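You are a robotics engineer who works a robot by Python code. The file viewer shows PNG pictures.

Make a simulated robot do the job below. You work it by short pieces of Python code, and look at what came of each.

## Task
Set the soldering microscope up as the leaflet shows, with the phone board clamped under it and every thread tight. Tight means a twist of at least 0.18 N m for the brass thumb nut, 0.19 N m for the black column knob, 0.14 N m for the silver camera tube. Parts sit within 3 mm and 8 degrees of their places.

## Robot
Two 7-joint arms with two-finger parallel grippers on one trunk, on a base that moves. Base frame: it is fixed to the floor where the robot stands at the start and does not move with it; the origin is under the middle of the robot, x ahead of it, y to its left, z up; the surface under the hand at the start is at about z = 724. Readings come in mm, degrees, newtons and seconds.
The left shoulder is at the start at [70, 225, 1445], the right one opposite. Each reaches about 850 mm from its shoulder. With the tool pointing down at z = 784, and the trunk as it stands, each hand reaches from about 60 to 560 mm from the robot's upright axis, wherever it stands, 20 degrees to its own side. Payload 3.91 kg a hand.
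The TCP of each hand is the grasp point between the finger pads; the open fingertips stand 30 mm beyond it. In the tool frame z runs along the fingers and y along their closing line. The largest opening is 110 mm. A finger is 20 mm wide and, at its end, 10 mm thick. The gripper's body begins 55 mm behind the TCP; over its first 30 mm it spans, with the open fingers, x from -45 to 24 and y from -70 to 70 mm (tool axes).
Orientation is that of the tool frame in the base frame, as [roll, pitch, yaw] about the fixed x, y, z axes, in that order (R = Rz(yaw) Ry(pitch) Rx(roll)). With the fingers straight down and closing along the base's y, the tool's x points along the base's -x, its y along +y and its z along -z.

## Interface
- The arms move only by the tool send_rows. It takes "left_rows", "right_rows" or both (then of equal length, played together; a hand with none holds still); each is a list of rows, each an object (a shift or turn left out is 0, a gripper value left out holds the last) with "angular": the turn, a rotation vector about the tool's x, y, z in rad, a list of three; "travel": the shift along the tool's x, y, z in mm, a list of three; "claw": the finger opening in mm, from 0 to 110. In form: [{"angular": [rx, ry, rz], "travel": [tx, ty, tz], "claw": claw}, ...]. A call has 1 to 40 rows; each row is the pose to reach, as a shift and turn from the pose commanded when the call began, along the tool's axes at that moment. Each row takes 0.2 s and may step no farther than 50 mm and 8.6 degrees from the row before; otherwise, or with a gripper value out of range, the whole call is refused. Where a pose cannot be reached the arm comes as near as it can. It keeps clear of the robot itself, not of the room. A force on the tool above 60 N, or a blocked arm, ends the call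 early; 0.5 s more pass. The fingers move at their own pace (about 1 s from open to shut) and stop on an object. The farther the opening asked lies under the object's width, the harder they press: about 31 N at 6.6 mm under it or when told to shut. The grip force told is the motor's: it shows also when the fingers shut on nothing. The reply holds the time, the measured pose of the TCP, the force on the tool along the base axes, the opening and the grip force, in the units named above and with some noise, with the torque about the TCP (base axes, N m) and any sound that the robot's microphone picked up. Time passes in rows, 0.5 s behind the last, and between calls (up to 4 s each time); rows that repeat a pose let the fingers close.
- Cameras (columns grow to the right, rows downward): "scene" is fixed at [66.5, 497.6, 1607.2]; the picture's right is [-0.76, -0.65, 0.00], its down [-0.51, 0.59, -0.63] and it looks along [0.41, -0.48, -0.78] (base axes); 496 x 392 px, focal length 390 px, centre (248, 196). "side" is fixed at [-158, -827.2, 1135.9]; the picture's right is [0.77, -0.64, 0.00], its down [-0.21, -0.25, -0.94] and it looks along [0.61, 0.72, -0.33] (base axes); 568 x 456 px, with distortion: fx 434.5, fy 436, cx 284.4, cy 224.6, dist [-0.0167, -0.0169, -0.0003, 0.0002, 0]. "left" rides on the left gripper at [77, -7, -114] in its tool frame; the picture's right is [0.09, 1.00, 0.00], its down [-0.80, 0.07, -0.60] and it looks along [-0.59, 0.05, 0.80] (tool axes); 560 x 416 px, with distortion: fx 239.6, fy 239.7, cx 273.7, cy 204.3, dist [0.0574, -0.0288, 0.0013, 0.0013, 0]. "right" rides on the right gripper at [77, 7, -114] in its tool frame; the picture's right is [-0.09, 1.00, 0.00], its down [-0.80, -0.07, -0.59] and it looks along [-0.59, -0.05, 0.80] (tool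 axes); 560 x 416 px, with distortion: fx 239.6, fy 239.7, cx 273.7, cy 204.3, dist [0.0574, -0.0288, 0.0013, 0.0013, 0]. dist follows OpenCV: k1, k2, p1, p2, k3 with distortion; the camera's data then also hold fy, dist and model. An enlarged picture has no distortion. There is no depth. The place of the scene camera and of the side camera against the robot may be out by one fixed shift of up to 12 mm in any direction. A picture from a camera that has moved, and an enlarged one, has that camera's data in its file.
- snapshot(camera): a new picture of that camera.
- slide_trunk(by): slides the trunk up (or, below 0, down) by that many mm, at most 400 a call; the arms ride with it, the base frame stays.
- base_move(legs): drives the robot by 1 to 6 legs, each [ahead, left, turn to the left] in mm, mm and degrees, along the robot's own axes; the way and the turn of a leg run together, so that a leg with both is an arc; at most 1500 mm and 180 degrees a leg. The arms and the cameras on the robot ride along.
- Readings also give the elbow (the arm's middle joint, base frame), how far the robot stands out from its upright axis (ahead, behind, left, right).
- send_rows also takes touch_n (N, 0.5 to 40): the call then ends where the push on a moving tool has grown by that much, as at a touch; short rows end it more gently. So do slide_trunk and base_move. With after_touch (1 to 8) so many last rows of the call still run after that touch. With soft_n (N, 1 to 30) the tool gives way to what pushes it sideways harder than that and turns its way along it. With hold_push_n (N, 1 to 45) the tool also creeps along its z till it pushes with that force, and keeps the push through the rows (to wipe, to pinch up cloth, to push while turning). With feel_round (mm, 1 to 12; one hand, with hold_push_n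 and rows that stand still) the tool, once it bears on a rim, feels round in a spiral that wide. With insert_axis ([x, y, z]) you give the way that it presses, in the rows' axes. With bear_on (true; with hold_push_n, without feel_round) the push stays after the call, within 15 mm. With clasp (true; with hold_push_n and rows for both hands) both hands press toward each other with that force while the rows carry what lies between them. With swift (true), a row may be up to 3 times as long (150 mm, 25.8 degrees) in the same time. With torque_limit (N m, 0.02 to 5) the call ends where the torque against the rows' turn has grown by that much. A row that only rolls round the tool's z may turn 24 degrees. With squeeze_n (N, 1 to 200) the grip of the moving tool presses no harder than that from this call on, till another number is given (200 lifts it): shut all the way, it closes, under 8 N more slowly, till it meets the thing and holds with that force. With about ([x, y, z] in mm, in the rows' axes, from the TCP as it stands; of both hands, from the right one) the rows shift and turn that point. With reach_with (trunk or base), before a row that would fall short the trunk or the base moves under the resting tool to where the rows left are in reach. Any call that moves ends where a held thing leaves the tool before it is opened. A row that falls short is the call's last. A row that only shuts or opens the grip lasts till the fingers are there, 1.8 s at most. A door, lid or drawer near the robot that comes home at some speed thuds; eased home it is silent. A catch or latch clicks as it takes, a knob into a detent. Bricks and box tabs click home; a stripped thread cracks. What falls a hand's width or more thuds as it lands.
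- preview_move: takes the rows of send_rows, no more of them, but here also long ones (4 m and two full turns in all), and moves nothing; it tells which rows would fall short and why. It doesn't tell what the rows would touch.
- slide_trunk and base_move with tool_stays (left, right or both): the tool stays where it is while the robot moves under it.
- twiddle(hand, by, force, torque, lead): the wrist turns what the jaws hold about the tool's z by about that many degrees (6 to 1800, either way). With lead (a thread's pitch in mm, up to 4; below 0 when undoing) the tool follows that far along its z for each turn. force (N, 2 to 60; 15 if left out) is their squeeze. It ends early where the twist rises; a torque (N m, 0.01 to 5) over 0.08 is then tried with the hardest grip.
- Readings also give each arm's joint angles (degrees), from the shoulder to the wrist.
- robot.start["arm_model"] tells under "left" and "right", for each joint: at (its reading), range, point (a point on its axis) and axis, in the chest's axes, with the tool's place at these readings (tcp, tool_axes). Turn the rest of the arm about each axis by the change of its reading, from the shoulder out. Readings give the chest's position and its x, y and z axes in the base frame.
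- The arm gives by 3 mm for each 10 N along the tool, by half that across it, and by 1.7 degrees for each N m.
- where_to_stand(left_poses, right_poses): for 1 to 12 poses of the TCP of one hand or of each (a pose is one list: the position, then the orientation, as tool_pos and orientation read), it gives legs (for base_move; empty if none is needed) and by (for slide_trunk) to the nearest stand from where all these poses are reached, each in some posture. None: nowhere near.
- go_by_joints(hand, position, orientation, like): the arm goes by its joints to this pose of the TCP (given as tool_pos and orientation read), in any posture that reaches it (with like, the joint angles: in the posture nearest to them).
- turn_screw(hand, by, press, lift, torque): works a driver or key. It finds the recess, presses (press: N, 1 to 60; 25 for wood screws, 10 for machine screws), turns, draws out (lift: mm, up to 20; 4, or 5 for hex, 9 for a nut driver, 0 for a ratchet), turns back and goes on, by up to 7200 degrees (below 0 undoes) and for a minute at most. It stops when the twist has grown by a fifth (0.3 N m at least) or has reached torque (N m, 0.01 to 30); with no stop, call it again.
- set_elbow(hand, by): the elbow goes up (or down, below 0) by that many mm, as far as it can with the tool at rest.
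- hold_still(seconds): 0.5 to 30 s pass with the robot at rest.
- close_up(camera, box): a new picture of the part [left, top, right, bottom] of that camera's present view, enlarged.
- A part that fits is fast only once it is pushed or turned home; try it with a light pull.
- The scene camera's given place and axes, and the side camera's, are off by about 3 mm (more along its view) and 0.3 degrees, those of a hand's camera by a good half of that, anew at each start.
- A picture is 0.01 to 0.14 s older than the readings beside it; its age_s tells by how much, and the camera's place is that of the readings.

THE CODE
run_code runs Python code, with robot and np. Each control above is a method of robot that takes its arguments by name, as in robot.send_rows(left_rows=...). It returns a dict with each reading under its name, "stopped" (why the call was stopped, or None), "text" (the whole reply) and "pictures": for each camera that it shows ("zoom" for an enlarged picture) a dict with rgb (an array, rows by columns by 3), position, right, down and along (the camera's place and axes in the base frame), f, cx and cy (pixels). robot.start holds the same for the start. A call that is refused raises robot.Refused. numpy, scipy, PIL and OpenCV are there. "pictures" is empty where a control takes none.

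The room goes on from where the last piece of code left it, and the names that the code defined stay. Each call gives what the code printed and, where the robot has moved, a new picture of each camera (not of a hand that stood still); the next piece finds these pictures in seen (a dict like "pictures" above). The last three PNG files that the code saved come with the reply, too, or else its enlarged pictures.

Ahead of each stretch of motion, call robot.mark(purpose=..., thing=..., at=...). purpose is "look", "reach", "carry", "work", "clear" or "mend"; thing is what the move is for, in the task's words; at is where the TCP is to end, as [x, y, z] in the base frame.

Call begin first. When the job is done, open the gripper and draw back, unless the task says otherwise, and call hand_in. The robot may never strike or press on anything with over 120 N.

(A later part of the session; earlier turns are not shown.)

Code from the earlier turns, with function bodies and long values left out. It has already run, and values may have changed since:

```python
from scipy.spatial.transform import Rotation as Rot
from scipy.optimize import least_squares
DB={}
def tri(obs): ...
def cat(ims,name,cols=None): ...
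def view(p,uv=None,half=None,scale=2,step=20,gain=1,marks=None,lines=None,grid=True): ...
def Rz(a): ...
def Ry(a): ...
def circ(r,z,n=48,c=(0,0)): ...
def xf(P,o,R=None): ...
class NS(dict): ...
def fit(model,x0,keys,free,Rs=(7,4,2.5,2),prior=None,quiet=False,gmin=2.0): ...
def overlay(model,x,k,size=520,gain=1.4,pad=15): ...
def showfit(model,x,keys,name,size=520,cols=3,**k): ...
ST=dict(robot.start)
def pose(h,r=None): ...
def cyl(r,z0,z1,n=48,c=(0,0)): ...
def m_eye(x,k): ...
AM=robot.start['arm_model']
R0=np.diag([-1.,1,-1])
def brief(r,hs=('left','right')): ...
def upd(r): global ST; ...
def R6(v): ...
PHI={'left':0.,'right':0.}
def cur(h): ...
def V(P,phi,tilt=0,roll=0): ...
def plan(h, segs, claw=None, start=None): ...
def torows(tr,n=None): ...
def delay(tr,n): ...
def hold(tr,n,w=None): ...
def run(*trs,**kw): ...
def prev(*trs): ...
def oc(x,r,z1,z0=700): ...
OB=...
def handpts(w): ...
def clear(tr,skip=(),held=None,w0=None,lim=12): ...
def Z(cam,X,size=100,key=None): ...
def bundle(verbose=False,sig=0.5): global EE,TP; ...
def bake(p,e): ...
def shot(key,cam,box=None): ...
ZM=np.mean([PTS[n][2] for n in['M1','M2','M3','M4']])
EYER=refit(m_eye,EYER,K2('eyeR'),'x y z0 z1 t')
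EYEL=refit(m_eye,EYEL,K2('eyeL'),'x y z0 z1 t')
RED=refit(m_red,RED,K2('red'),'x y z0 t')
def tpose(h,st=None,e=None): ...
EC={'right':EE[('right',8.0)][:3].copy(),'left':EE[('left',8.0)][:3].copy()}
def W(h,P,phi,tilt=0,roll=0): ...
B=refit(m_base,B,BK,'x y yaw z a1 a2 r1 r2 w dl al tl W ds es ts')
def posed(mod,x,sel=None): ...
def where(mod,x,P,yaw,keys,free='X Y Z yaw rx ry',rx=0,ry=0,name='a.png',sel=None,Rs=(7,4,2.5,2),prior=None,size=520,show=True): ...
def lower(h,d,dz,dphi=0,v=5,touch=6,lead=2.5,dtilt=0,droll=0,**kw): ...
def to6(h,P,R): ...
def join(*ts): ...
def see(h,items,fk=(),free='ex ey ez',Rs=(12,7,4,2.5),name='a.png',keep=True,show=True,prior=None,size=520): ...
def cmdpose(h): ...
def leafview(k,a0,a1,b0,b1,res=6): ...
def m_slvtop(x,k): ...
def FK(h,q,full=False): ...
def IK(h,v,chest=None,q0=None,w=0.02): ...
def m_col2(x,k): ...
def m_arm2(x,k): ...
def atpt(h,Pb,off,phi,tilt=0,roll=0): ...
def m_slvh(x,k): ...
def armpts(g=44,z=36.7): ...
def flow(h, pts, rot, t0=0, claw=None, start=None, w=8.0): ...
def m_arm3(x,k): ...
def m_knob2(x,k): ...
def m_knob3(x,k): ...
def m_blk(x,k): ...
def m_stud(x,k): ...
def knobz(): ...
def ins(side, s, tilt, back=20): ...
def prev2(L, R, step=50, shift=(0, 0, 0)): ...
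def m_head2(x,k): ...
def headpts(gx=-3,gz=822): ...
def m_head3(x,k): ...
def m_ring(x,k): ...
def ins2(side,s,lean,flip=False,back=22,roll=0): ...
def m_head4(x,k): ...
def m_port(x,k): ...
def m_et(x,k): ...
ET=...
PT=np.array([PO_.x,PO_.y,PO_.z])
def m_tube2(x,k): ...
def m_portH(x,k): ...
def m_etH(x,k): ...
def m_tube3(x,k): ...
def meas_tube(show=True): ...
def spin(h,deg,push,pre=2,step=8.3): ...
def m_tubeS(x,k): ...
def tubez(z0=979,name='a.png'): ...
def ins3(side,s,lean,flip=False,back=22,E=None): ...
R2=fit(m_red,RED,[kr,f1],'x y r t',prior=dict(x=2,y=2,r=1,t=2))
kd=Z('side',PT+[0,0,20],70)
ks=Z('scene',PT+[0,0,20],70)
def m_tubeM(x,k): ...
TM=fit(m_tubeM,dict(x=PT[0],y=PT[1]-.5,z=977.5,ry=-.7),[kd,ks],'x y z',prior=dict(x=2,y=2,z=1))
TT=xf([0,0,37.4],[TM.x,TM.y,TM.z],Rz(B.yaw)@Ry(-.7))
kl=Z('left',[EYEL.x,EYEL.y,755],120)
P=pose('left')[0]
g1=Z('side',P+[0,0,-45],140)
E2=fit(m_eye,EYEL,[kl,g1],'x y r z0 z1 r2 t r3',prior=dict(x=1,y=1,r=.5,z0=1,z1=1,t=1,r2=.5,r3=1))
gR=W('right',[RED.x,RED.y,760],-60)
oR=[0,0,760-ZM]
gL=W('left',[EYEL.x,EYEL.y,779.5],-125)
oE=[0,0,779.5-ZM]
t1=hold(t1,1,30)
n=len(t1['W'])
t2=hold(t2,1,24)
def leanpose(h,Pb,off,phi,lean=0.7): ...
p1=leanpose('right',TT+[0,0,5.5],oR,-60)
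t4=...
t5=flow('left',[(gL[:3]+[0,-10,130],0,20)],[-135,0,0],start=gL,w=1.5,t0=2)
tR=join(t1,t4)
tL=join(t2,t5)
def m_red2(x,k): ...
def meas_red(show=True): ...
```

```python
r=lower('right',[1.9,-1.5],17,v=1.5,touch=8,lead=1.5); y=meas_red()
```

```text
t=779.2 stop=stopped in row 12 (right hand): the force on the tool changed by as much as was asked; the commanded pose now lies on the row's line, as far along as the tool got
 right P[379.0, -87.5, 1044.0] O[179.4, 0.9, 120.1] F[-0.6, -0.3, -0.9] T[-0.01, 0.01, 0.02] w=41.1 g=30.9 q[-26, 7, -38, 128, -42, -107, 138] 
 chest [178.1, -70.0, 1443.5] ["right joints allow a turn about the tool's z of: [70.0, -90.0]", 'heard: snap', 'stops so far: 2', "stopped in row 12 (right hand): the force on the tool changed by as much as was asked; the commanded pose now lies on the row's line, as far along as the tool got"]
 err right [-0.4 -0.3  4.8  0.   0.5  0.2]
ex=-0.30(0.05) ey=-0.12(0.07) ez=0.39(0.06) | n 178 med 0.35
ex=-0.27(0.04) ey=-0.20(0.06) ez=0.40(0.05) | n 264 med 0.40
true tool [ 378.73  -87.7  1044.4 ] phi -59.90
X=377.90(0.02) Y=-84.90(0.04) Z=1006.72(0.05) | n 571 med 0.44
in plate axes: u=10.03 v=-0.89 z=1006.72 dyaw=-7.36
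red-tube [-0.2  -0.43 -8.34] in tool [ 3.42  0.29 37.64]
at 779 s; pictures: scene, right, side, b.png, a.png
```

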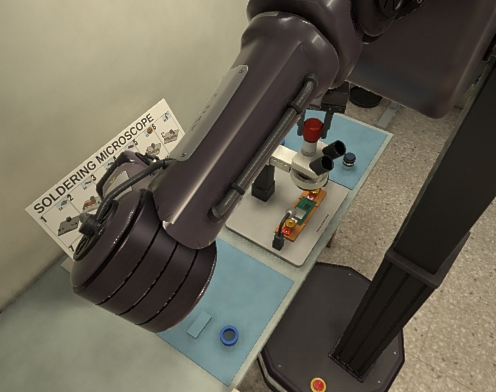

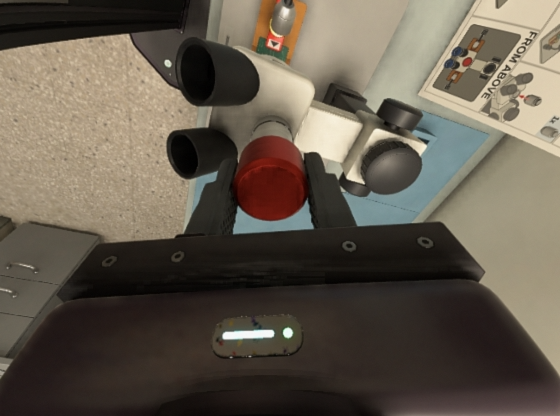

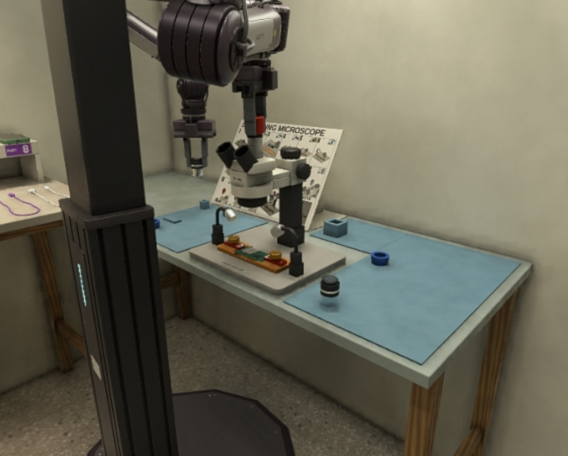

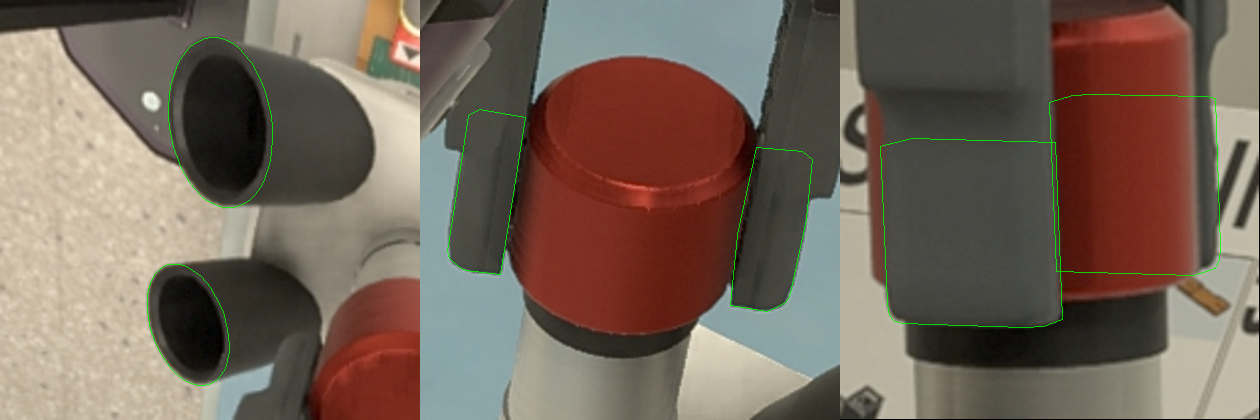

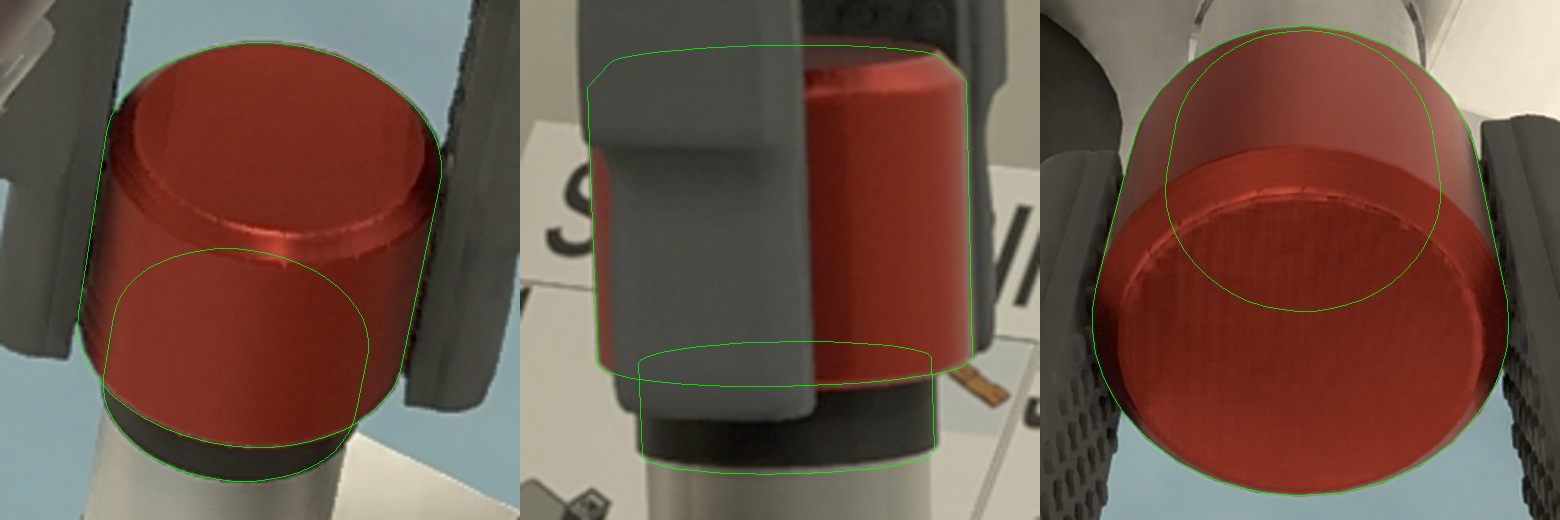

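```python
OB['mRed']=oc(dict(x=TT[0],y=TT[1]),21,1051,1008)
c=cur('right'); hd=Rz(c[3])@[1,0,0]
hE=V([EYER.x,EYER.y,814],-30)
t3=flow('right',[(c[:3]+55*hd+[0,0,2],0,24),([445,-215,1010],1.6,34),([405,-305,890],2.4,36),(hE,2.4,26)],hE[3:],t0=5,w=3.5)
tR=delay(t3,1); tR['W'][0]=58
clear(tR,lim=20); prev(tR)
tx=robot.preview_move(right_rows=torows(tR))['text']
if 'every row' in tx:
    robot.mark(purpose='reach',thing='eyepiece',at=[float(v) for v in hE[:3]])
    r=run(tR)
    kr=Z('right',[EYER.x,EYER.y,755],120); P=pose('right')[0]; f1=Z('side',P+[0,0,-40],140); f2=Z('scene',P+[0,0,-40],140)
    y=see('right',[],fk=[f1,f2],name='b.png',size=400); bake(DB[kr],EE[('right',ST['time'])])
    E3=fit(m_eye,NS(EYEL,x=EYER.x,y=EYER.y),[kr,f1,f2],'x y z0 z1',prior=dict(x=2,y=2,z0=1,z1=1)); showfit(m_eye,E3,[kr,f1,f2],'a.png',400)
```

```text
turn ends at row 16.0, way at 15.0
clear right 18 rows {'mTubes': (12.4, 1), 'mTube': (13.2, 1), 'mRed': (8.2, 1), 'eyeR': (14.8, 17)}
18 rows: every row is in reach
t=783.5 stop=None
 right P[366.7, -322.9, 813.0] O[179.9, -0.2, 149.7] F[-0.1, -0.3, 0.3] T[0.01, 0.02, -0.03] w=58.1 g=0.1 q[-34, 32, -16, 98, -26, -52, 83] 
 chest [178.8, -69.7, 1444.0] ["right joints allow a turn about the tool's z of: [110.0, -340.0]", 'stops so far: 2']
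 err right [-1.39  2.85 -1.   -0.3  -0.2   0.1 ]
ex=0.35(0.05) ey=-0.82(0.05) ez=-1.77(0.05) | n 168 med 0.24
true tool [ 367.05 -323.72  811.23] phi -30.30
x=367.96(0.02) y=-325.86(0.02) z0=745.68(0.04) z1=767.44(0.04) | n 770 med 0.49
at 784 s; pictures: scene, right, side, b.png, a.png
```

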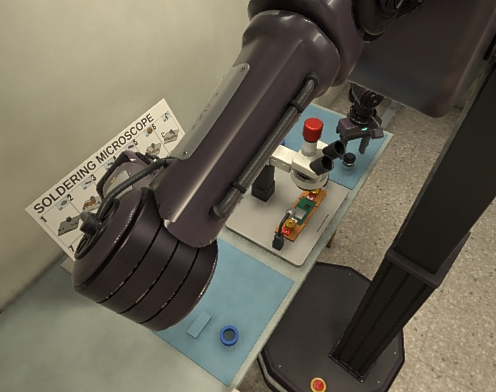

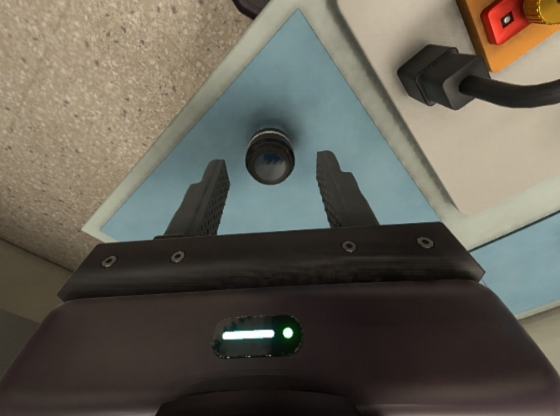

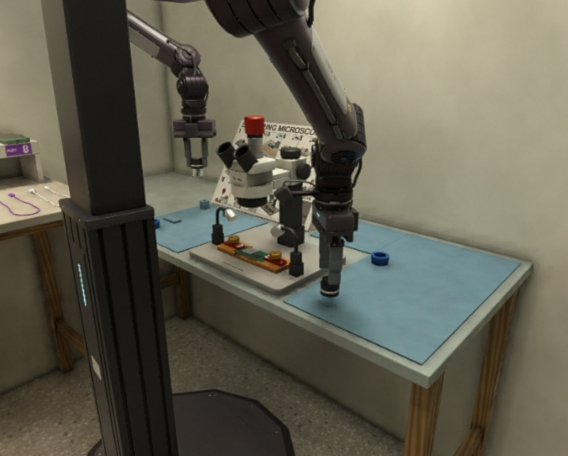

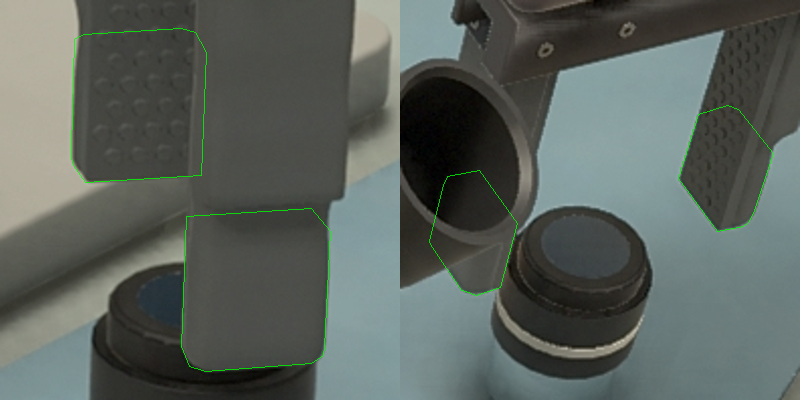

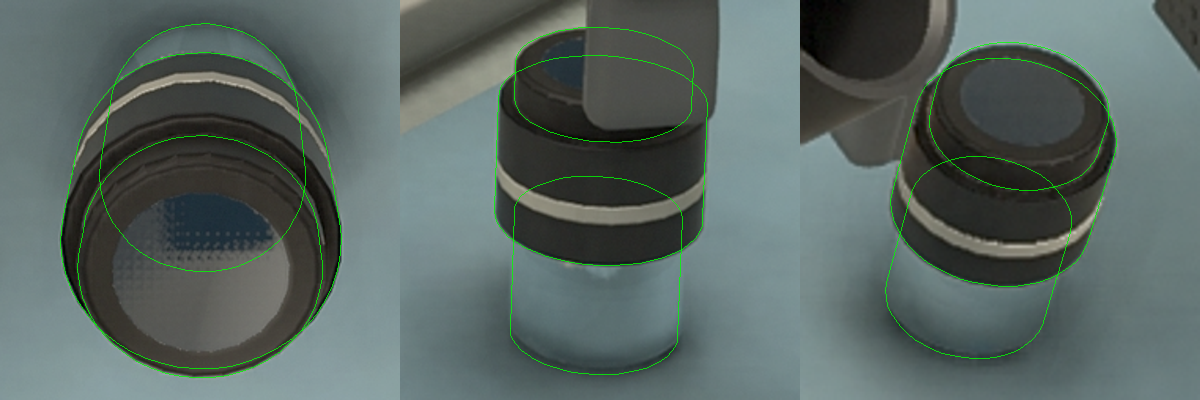

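```python
EYER.update({k:EYEL[k] for k in 'r z0 z1 r2 t r3'.split()}); EYER.update(x=E3.x,y=E3.y)
def ax(side,s,E=None):
    E=E or ET; return xf(xf([0,0,s],[0,side*E.ey,0],Ry(-E.tilt)),[E.x,E.y,E.z],E.yaw)
def co(side,s,flip=False,E=None):
    E=E or ET; return V(ax(side,s,E),E.yaw+((-180*side) if flip else 0),-E.tilt if flip else E.tilt)
def sub(tr,k): 
    X=tr['X']; X=np.r_[X[::k],X[-1:]]; return X
def pv(h,X):
    X=np.array(X); return robot.preview_move(**{h+'_rows':torows(dict(h=h,X=X,W=[None]*(len(X)-1)))})['text'][:330]
import io,contextlib
def quiet(f,*a,**k):
    with contextlib.redirect_stdout(io.StringIO()): return f(*a,**k)
for sh in(200,240):
    S=np.r_[sh,0,0,0,0,0]
    for flip in(True,False):
        e1=co(1,62,flip)+S
        t=quiet(flow,'left',[(e1[:3]+[0,110,0],0,30),(e1,2.5,22)],e1[3:])
        print(sh,'left',flip,len(t['X']),pv('left',np.r_[t['X'],[co(1,s,flip)+S for s in(48,33,50,78)]]))
    g=V([EYER.x,EYER.y,779.5],-30); lf=V([EYER.x+10,EYER.y,880],-30)
    e1=co(-1,62)+S
    t=quiet(flow,'right',[(e1[:3]+[0,-110,0],0,30),(e1,2.5,22)],e1[3:],start=lf)
    print(sh,'right',len(t['X']),pv('right',np.r_[[cur('right'),g],t['X'],[co(-1,s)+S for s in(48,33,50,78)]]))
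```

```text
200 left True 18 every row is in reach
200 left False 22 every row is in reach
200 right 16 every row is in reach
240 left True 18 every row is in reach
240 left False 22 every row is in reach
240 right 17 every row is in reach
at 784 s; pictures: scene, side
```

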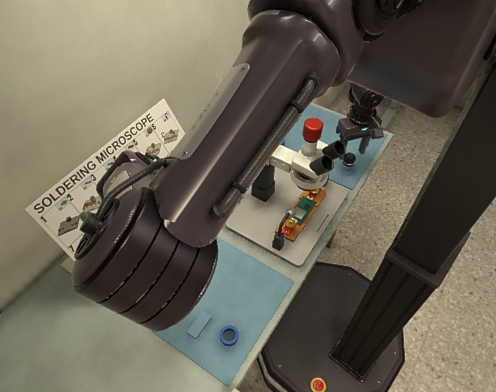

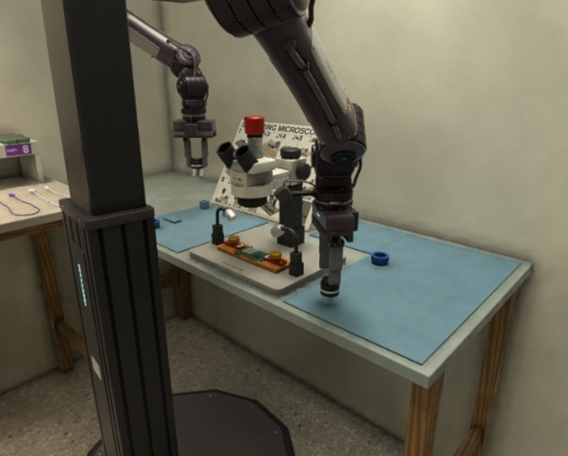

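```python
gE=W('right',[EYER.x,EYER.y,779.5],-30)
t1=plan('right',[(gE,0,13)]); t1=hold(t1,1); t1=hold(t1,1,24)
t2=flow('right',[(gE[:3]+[25,0,100],0,26)],[-24,3,0],start=gE,w=2,t0=1.5)
tR=join(t1,t2); OB.pop('eyeR',None); clear(tR,lim=20); prev(tR)
robot.mark(purpose='reach',thing='eyepiece',at=[float(v) for v in gE[:3]])
r=run(tR)
if 32<r['right_grip_width']<37:
    robot.mark(purpose='carry',thing='eyepieces',at=[float(v) for v in co(1,62)[:3]])
    r=upd(robot.base_move(legs=[[-200,0,0]])); brief(r); print(r['robot x, y, heading'])
```

```text
turn ends at row 7.1, way at 6.4
clear right 15 rows {}
15 rows: every row is in reach
t=787.3 stop=stopped in row 15 (right hand): the held thing left the tool; the commanded pose is now the measured one
 right P[390.8, -325.6, 873.5] O[179.7, 2.2, 154.6] F[-0.4, -0.7, -0.4] T[-0.04, 0.02, 0.01] w=24.0 g=0.0 q[-37, 33, -9, 110, -36, -58, 87] 
 chest [178.9, -69.7, 1444.4] ["right joints allow a turn about the tool's z of: [130.0, -310.0]", 'stops so far: 2', 'stopped in row 15 (right hand): the held thing left the tool; the commanded pose is now the measured one']
 err right [-1.81 -0.56 -7.77 -1.4  -0.8   0.3 ]
at 787 s; pictures: scene, right, side
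```

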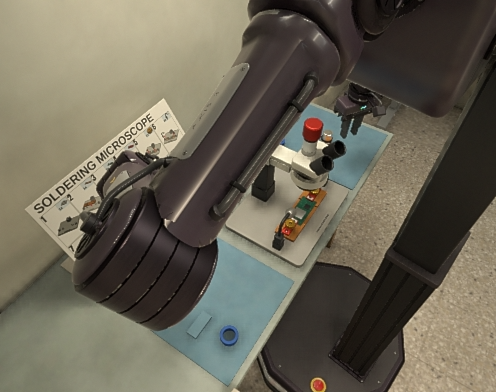

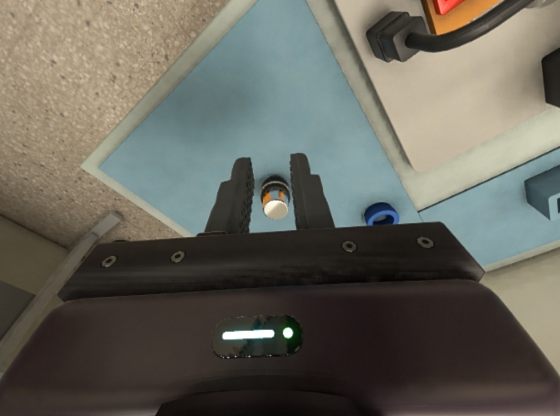

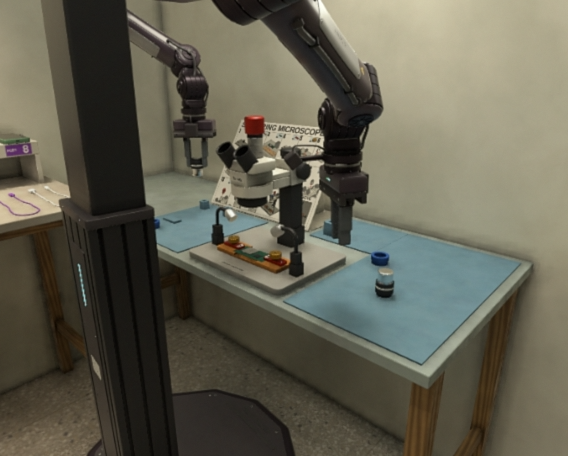

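```python
print(r['text'][-700:])
a=shot('s1','scene'); b=shot('d1','side'); c_=shot('r1','right')
cat([view(a,scale=1.6,grid=False,gain=1.3),view(b,scale=1.4,grid=False,gain=1.3),view(c_,scale=1.4,grid=False,gain=1.3)],'a.png',2)
```

```text
873.5]
right_orientation: [179.7, 2.2, 154.6]
right_force: [-0.4, -0.7, -0.4]
right_torque: [-0.04, 0.02, 0.01]
right_grip_width: 24.0
right_gripper_force: 0.0
right_joint angles: [-37.3, 33.2, -8.8, 110.3, -36.5, -58.3, 86.8]
right_elbow: [111.2, -456.1, 1230.5]
right joints allow a turn about the tool's z of: [130.0, -310.0]
trunk travel left (down, up): [-940.0, 0.0]
robot x, y, heading: [175.1, -69.6, -0.0]
stands out: [337.0, 265.0, 576.0, 461.0]
chest position: [178.9, -69.7, 1444.4]
chest axes: [[1.0, 0.0016, -0.0014], [-0.0016, 1.0, -0.0007], [0.0014, 0.0007, 1.0]]
stops so far: 2
stopped in row 15 (right hand): the held thing left the tool; the commanded pose is now the measured one
at 787 s; pictures: a.png
```

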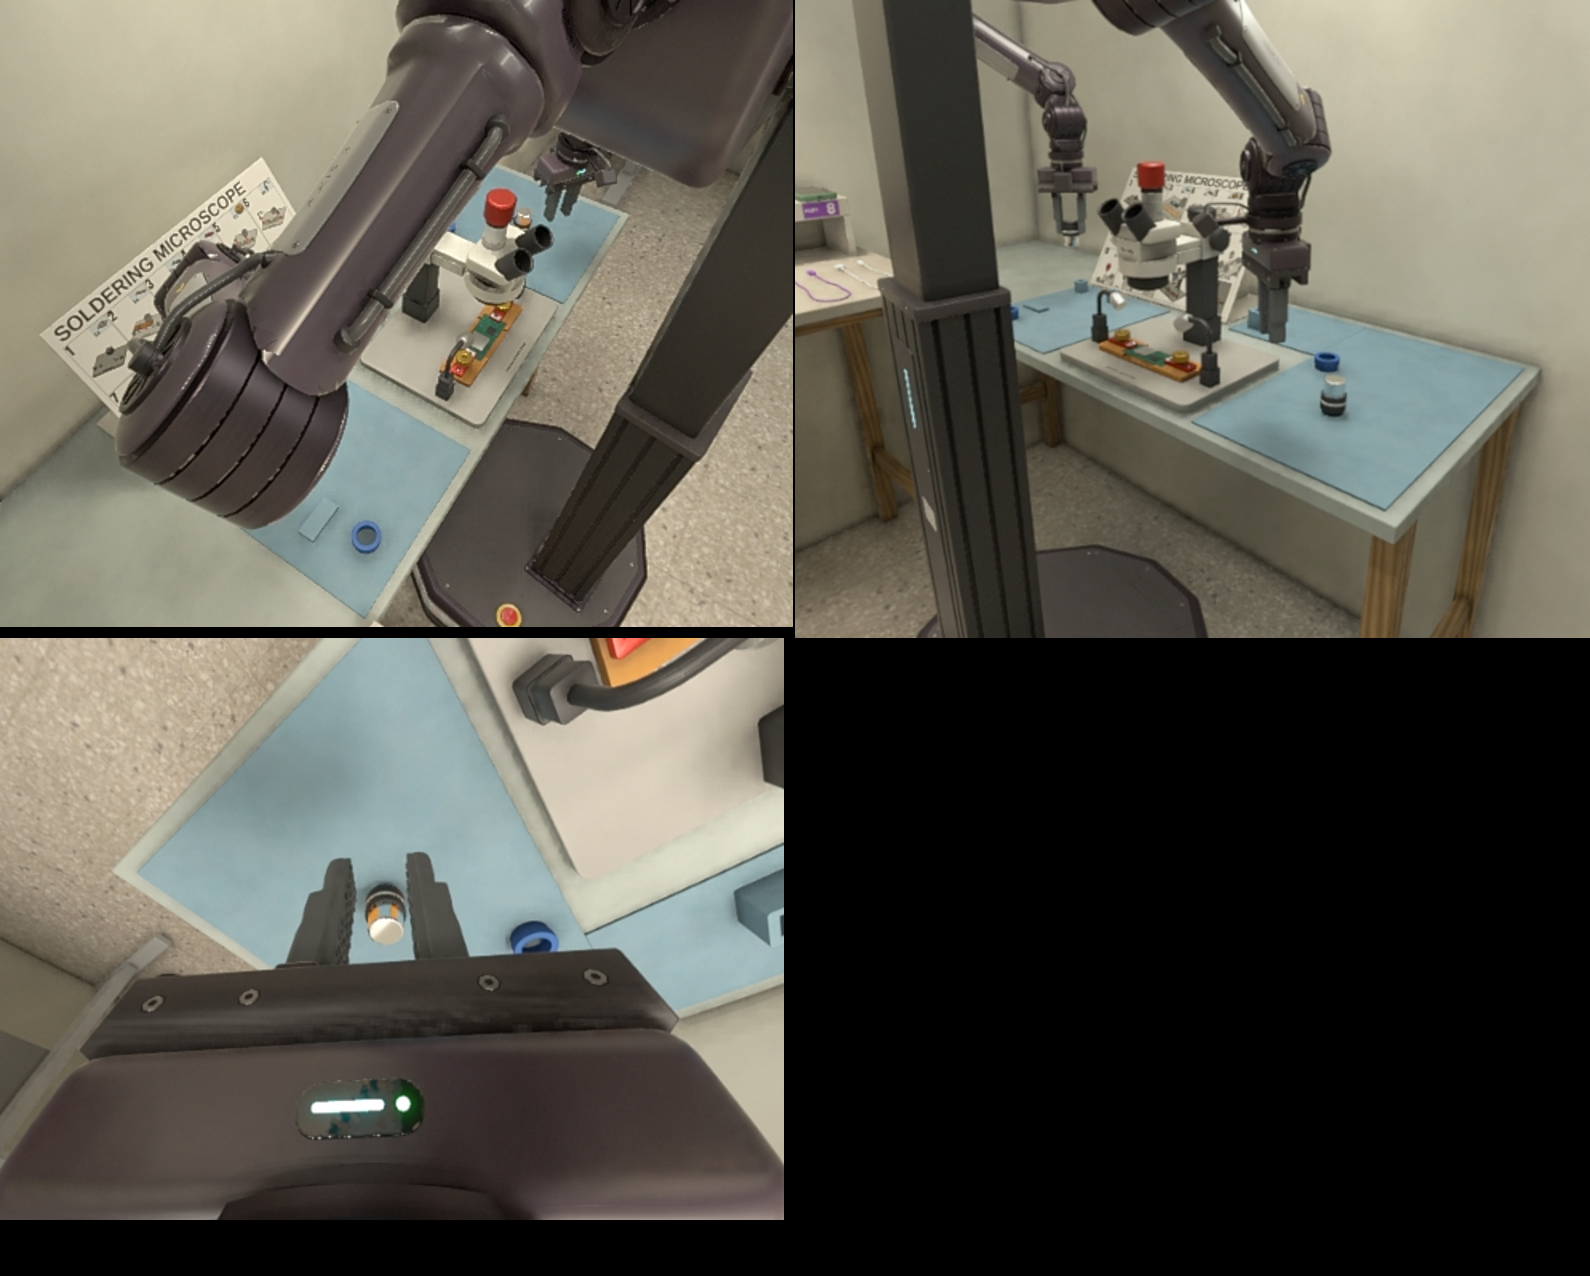

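```python
X0,_=tri([(DB['d1'],(385,283)),(DB['r1'],(275,197))]); print(X0,_)
k1=Z('side',X0,70); k2=Z('scene',X0,70); k3=Z('right',X0,90)
Pl,Rl=pose('left'); k4=Z('left',Pl+Rl@[0,0,30],90); k5=Z('side',Pl+Rl@[0,0,30],90)
def m_eyeU(x,k):
    T=lambda P:xf(P*[1,1,-1]+[0,0,ZM+x.t],[x.x,x.y,0])
    return [('hull',T(cyl(x.r,x.z0,x.z1))),('hull',T(cyl(x.r3,ZM,x.z0)),lambda X,q,p:X[:,2]>ZM+32)]
EU=fit(m_eyeU,NS(EYER,x=X0[0],y=X0[1]),[k1,k2,k3],'x y t r3',Rs=(25,14,7,4,2),prior=dict(x=10,y=10,t=2,r3=1))
bake(DB[k4],np.zeros(6))
yl=where(m_eye,EYEL,Pl+Rl@oE,0,[k4,k5],free='X Y Z rx ry',show=False,Rs=(20,12,7,4,2)); print('left in tool',(np.array([yl.X,yl.Y,yl.Z])-Pl)@Rl)
cat([overlay(m_eyeU,EU,k,500) for k in(k1,k2,k3)]+[overlay(posed(m_eye,EYEL),yl,k,500,pad=70) for k in(k4,k5)],'a.png',3)
```

```text
[ 475.88 -370.61  748.49] [0.02, 0.02]
x=475.58(0.04) y=-370.09(0.03) t=774.78(0.05) r3=13.22(0.04) | n 475 med 0.44
X=438.51(0.04) Y=282.26(0.04) Z=854.12(0.06) rx=-0.74(0.06) ry=0.71(0.06) | n 667 med 0.53
in plate axes: u=117.19 v=355.49 z=854.12 dyaw=-7.36
left in tool [ 0.03 -0.16 55.78]
at 787 s; pictures: a.png
```

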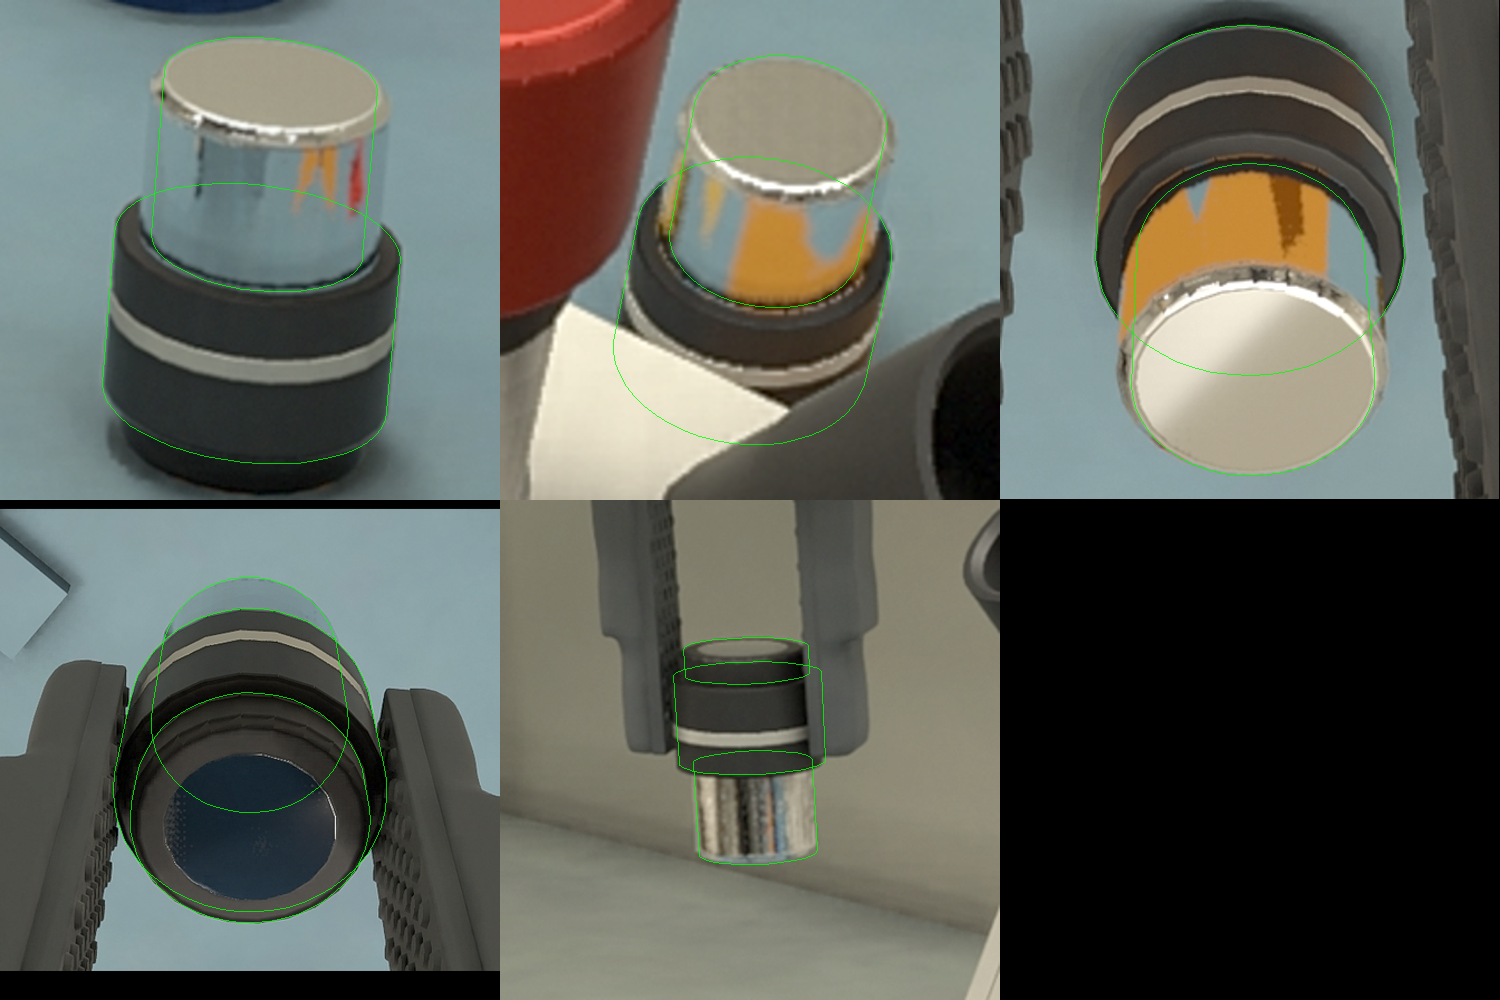

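```python
OB['eyeU']=oc(dict(x=EU.x,y=EU.y),18,775); oE=[0,0,56.2]
robot.mark(purpose='carry',thing='eyepiece',at=[float(v) for v in co(1,62)[:3]])
r=upd(robot.base_move(legs=[[-200,0,0]])); brief(r); print(r['robot x, y, heading'])
ksE=Z('scene',[ET.x,ET.y,ET.z],130); kdE=Z('side',[ET.x,ET.y,ET.z],130)
e=fit(m_et,ET,[ksE,kdE],'x y z yaw',Rs=(7,4,2),prior=dict(x=.5,y=.5,z=.5,yaw=.5)); showfit(m_et,e,[ksE,kdE],'a.png',450)
```

```text
t=789.4 stop=None
 left P[236.4, 283.4, 910.0] O[179.8, -0.2, 45.1] F[-0.5, -0.1, -0.3] T[-0.01, 0.0, -0.02] w=34.6 g=31.3 q[-16, 68, -26, 107, -52, -32, -38]
 right P[189.5, -325.3, 874.7] O[179.6, 2.1, 154.6] F[-0.2, 0.1, -1.0] T[0.0, -0.04, -0.02] w=24.0 g=0.2 q[-37, 33, -9, 110, -36, -58, 87] 
 chest [-26.3, -70.8, 1444.8] ['stops so far: 2']
[-25.1, -74.4, -0.1]
x=317.27(0.03) y=-89.37(0.06) z=989.21(0.05) yaw=4.23(0.07) | n 206 med 0.14
at 789 s; pictures: scene, right, left, side, a.png
```

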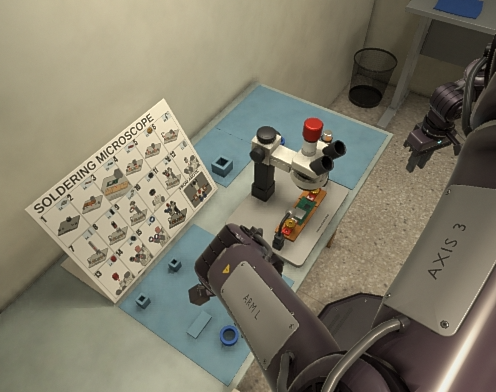

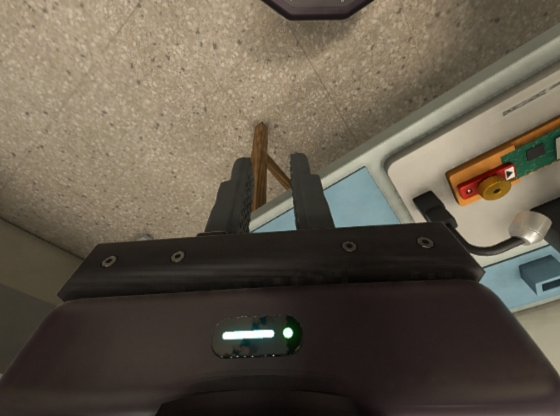

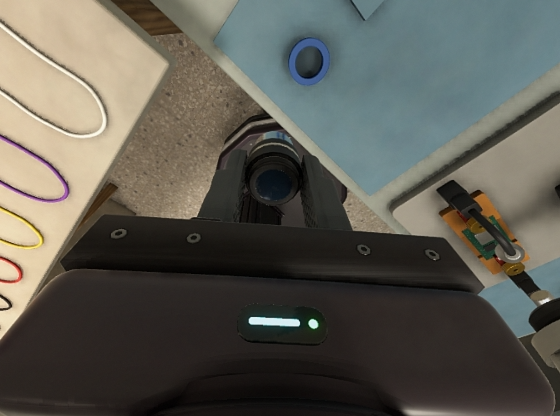

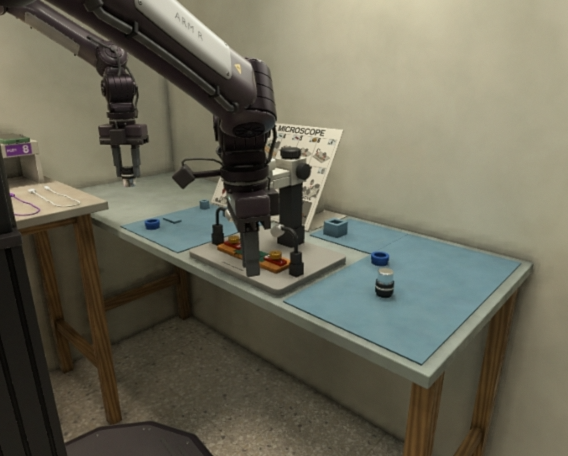

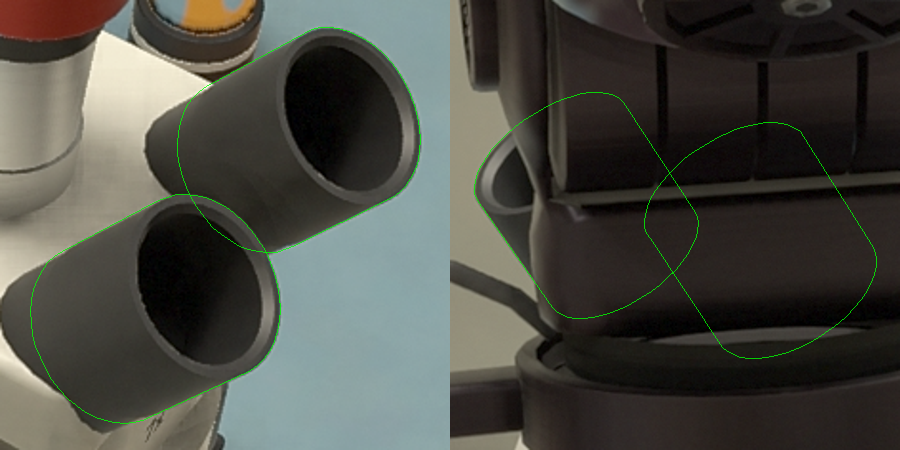

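```python
ET.update(x=e.x,y=e.y,z=e.z,yaw=e.yaw)
def RV(h,P,R,ref=None):
    # 6-vector for any orientation, on the branch nearest to ref
    a=Rot.from_matrix(R@R0).as_euler('ZYX',degrees=True); return np.r_[P,a[0],-a[1],a[2]]
def Rpick(hd,beta):
    t=Rz(hd)@[np.cos(np.radians(beta)),0,-np.sin(np.radians(beta))]; x=Rz(hd)@[np.sin(np.radians(beta)),0,np.cos(np.radians(beta))]
    return np.c_[x,np.cross(t,x),t]
def Rins(gam,beta,yaw=B.yaw,tilt=35.7):
    d=Rz(yaw)@[np.sin(np.radians(tilt)),0,-np.cos(np.radians(tilt))]; m=Rz(yaw)@[np.cos(np.radians(tilt)),0,np.sin(np.radians(tilt))]; v=Rz(yaw)@[0,1,0]
    n=np.cos(np.radians(gam))*v+np.sin(np.radians(gam))*m; b=np.radians(beta)
    t=n*np.cos(b)-d*np.sin(b); x=n*np.sin(b)+d*np.cos(b); return np.c_[x,np.cross(t,x),t]
def IKR(h,P,R,chest,seeds=12,q0=None):
    m=AM[h];lo,hi=np.array(m['range']).T;rng=np.random.default_rng(1);out=[]
    for i in range(seeds):
        qs=np.array(q0,float) if (q0 is not None and i==0) else np.array([rng.uniform(-30,60),rng.uniform(0,60),rng.uniform(-60,60),rng.uniform(40,120),rng.uniform(-60,60),rng.uniform(-90,90),rng.uniform(-150,150)])
        def res(q):
            p,r=FK(h,q);return np.r_[p+chest-P,300*Rot.from_matrix(r@R.T).as_rotvec(),1.5*((q-(lo+hi)/2)/((hi-lo)/2))**3,0.01*(q[1]-20)]
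        s=least_squares(res,np.clip(qs,lo+2,hi-2),bounds=(lo+1,hi-1),max_nfev=60)
        if np.linalg.norm(s.fun[:6])<1.5 and not any(np.abs(s.x-o).max()<12 for o in out): out.append(s.x)
    return [(np.round(q).astype(int).tolist(),np.round(FK(h,q,True)[2][3]+chest).astype(int).tolist()) for q in out]
beta=25; LT=13
for tz in(1444,1300,1220):
    ch=np.array([-26,-71,tz]); print('trunk',tz)
    for hd in(-20,20,45):
        R=Rpick(hd,beta); P=np.array([EU.x,EU.y,740])-R[:,2]*(30-LT); print('  pick',hd,IKR('right',P,R,ch,6))
    for gam in(-25,0,25):
        R=Rins(gam,beta); P=ax(-1,39)-R[:,2]*(30-LT); print('  ins',gam,IKR('right',P,R,ch,6))
```

```text
trunk 1444
  pick -20 []
  pick 20 []
  pick 45 []
  ins -25 [([58, 25, -122, 58, -6, 94, -1], [270, -407, 1288])]
  ins 0 [([38, 32, -98, 58, -1, 93, -4], [201, -438, 1236])]
  ins 25 [([18, 29, -73, 56, 1, 96, -8], [127, -423, 1188])]
trunk 1300
  pick -20 [([-12, -15, 17, 78, 4, 3, 171], [0, -225, 1011]), ([40, 37, -119, 71, 53, -54, -89], [192, -463, 1104]), ([0, 29, -50, 72, 48, -21, -132], [54, -427, 1031]), ([14, 36, -77, 71, 54, -34, -116], [107, -458, 1057])]
  pick 20 [([0, -4, 45, 64, -55, -13, 152], [53, -288, 1000]), ([15, 51, -75, 70, 31, 8, -117], [98, -515, 1105])]
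  pick 45 [([13, 21, 22, 34, -70, 0, 151], [118, -412, 1035]), ([23, 50, -76, 56, 14, 38, -126], [125, -513, 1113]), ([29, 50, -90, 55, 26, 36, -115], [141, -512, 1119])]
  ins -25 [([69, 41, -105, 86, -45, 83, -18], [260, -477, 1211])]
  ins 0 [([36, 49, -73, 91, -39, 77, -19], [167, -510, 1135]), ([39, 51, -80, 92, -26, 78, -9], [170, -516, 1145])]
  ins 25 [([7, 46, -52, 94, -18, 77, -12], [80, -500, 1085]), ([14, 49, -67, 95, 11, 77, 7], [97, -510, 1098]), ([5, 43, -45, 93, -36, 75, -24], [74, -489, 1073])]
trunk 1220
  pick -20 [([-18, -15, 12, 96, 8, -9, 171], [-33, -221, 938]), ([-7, 34, -41, 93, 47, -28, -144], [24, -453, 965]), ([13, 46, -73, 91, 56, -41, -126], [96, -499, 1008])]
  pick 20 [([-7, -5, 40, 86, -56, -18, 168], [19, -280, 921]), ([-6, 57, -40, 91, 14, 4, -130], [36, -540, 1047]), ([16, 64, -73, 90, 28, 0, -117], [85, -557, 1081])]
  pick 45 [([1, 20, 25, 65, -72, -4, 171], [65, -404, 942]), ([21, 64, -69, 78, 7, 30, -127], [98, -557, 1086]), ([30, 65, -83, 78, 15, 29, -121], [113, -559, 1097])]
  ins -25 [([69, 49, -93, 98, -45, 80, -5], [235, -510, 1145])]
  ins 0 [([27, 54, -53, 104, -40, 71, -6], [135, -529, 1058])]
  ins 25 [([-5, 45, -30, 109, -32, 67, -11], [39, -499, 1000]), ([14, 57, -64, 110, 16, 68, 15], [92, -537, 1051])]
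at 789 s; pictures: none, as the robot has not moved
```

```python
def handR(tr):
    pass
for k_ in('mTubes',): OB.pop(k_,None)
ETP=np.concatenate([xf(xf(np.concatenate([circ(18.5,z,24) for z in np.arange(-36,.1,4)]),[0,s*ET.ey,0],Ry(-ET.tilt)),[ET.x,ET.y,ET.z],ET.yaw) for s in(1,-1)])
from scipy.spatial import cKDTree
def neartubes(tr,w,held=None,pts=None):
    T=cKDTree(ETP if pts is None else pts); best=(1e9,)
    for i,x in enumerate(tr['X']):
        Q=xf(handpts(w) if held is None else held,x[:3],R6(x)); d=T.query(Q)[0].min()
        if d<best[0]: best=(round(float(d),1),i)
    return best
heldE=np.r_[cyl(17.9,11.5,33.3,20),cyl(14.8,33.3,56.2,20)]
EC['left']=np.zeros(3); EC['right']=np.zeros(3)
e1=co(1,56.2+8,True)
tL=flow('left',[(co(1,76,True)[:3]+[-8,100,0],0,28),(co(1,76,True),2.5,22),(e1,1.6,6)],e1[3:],w=4.5)
clear(tL,held=heldE,lim=25); print(neartubes(tL,35),neartubes(tL,35,heldE)); print(np.round(tL['X']))
Rp=Rpick(30,25); gP=np.array([EU.x,EU.y,740])-Rp[:,2]*17
pre=V(gP+[0,0,35+144],-150,-65); print(np.abs(R6(pre)-Rp).max())
tR=flow('right',[(pre,0,18)],pre[3:],w=7.5,claw=[(2,64)])
clear(tR,lim=40); prev(tL,tR)
```

```text
turn ends at row 14.5, way at 19.3
clear left 20 rows {}
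(34.2, 20) (8.8, 20)
[[ 236.  283.  910. -135.   -0.    0.]
 [ 237.  281.  912. -135.   -1.    0.]
 [ 238.  266.  920. -137.   -2.    0.]
 [ 241.  243.  933. -141.   -5.    0.]
 [ 243.  220.  946. -144.   -8.    0.]
 [ 246.  197.  960. -147.  -11.    0.]
 [ 248.  173.  973. -150.  -14.    0.]
 [ 251.  150.  986. -154.  -16.    0.]
 [ 253.  126. 1000. -157.  -19.    0.]
 [ 256.  103. 1013. -160.  -22.    0.]
 [ 258.   79. 1026. -164.  -25.    0.]
 [ 261.   56. 1040. -167.  -28.    0.]
 [ 263.   33. 1049. -170.  -31.    0.]
 [ 265.   12. 1051. -173.  -34.    0.]
 [ 267.  -10. 1051. -175.  -35.    0.]
 [ 268.  -31. 1051. -176.  -36.    0.]
 [ 270.  -51. 1051. -176.  -36.    0.]
 [ 271.  -62. 1050. -176.  -36.    0.]
 [ 274.  -64. 1047. -176.  -36.    0.]
 [ 277.  -63. 1042. -176.  -36.    0.]
 [ 278.  -63. 1041. -176.  -36.    0.]]
1.1102230246251565e-16
turn ends at row 21.4, way at 18.2
clear right 22 rows {}
22 rows: every row is in reach
at 789 s; pictures: scene, side
```

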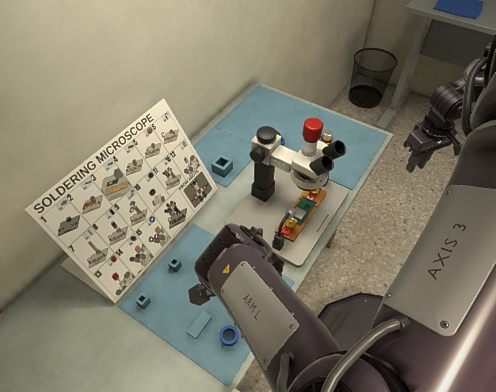

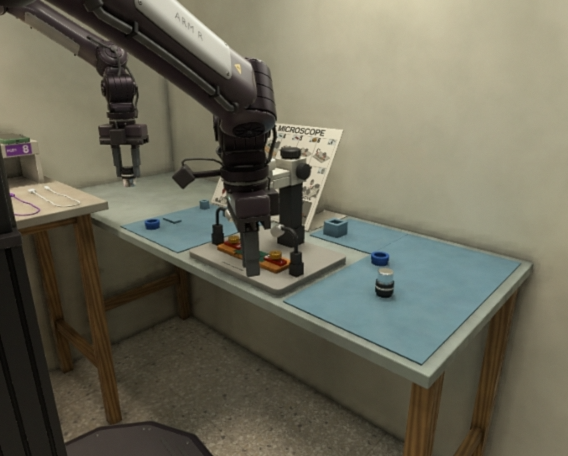

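```python
robot.mark(purpose='carry',thing='eyepiece',at=[float(v) for v in e1[:3]])
r=run(tL,tR)
M=ax(1,15); ks=Z('scene',M,120); kd=Z('side',M,120); kl=Z('left',M,150); shot('klw','left')
cat([view(DB[k],scale=1,grid=False,gain=1.4) for k in(ks,kd,kl)],'a.png',3)
```

```text
t=795.6 stop=None
 left P[277.8, -63.5, 1040.7] O[179.9, -35.5, 4.1] F[0.0, 0.2, -0.8] T[0.0, 0.05, 0.01] w=34.6 g=30.7 q[19, 23, -71, 118, -67, -100, -37]
 right P[462.4, -376.7, 926.4] O[179.6, -64.9, 30.5] F[1.2, -0.4, 0.6] T[0.01, 0.02, -0.01] w=64.1 g=0.1 q[-3, 4, 36, 69, -62, -11, 162] 
 chest [-21.8, -74.1, 1446.2] ["left joints allow a turn about the tool's z of: [140.0, -20.0]", "right joints allow a turn about the tool's z of: [30.0, -360.0]", 'stops so far: 2']
 err left [ 0.   -0.25 -0.67 -0.13  0.17  0.1 ]
 err right [0.16 1.1  0.22 0.5  0.1  0.4 ]
at 796 s; pictures: scene, right, left, side, a.png
```

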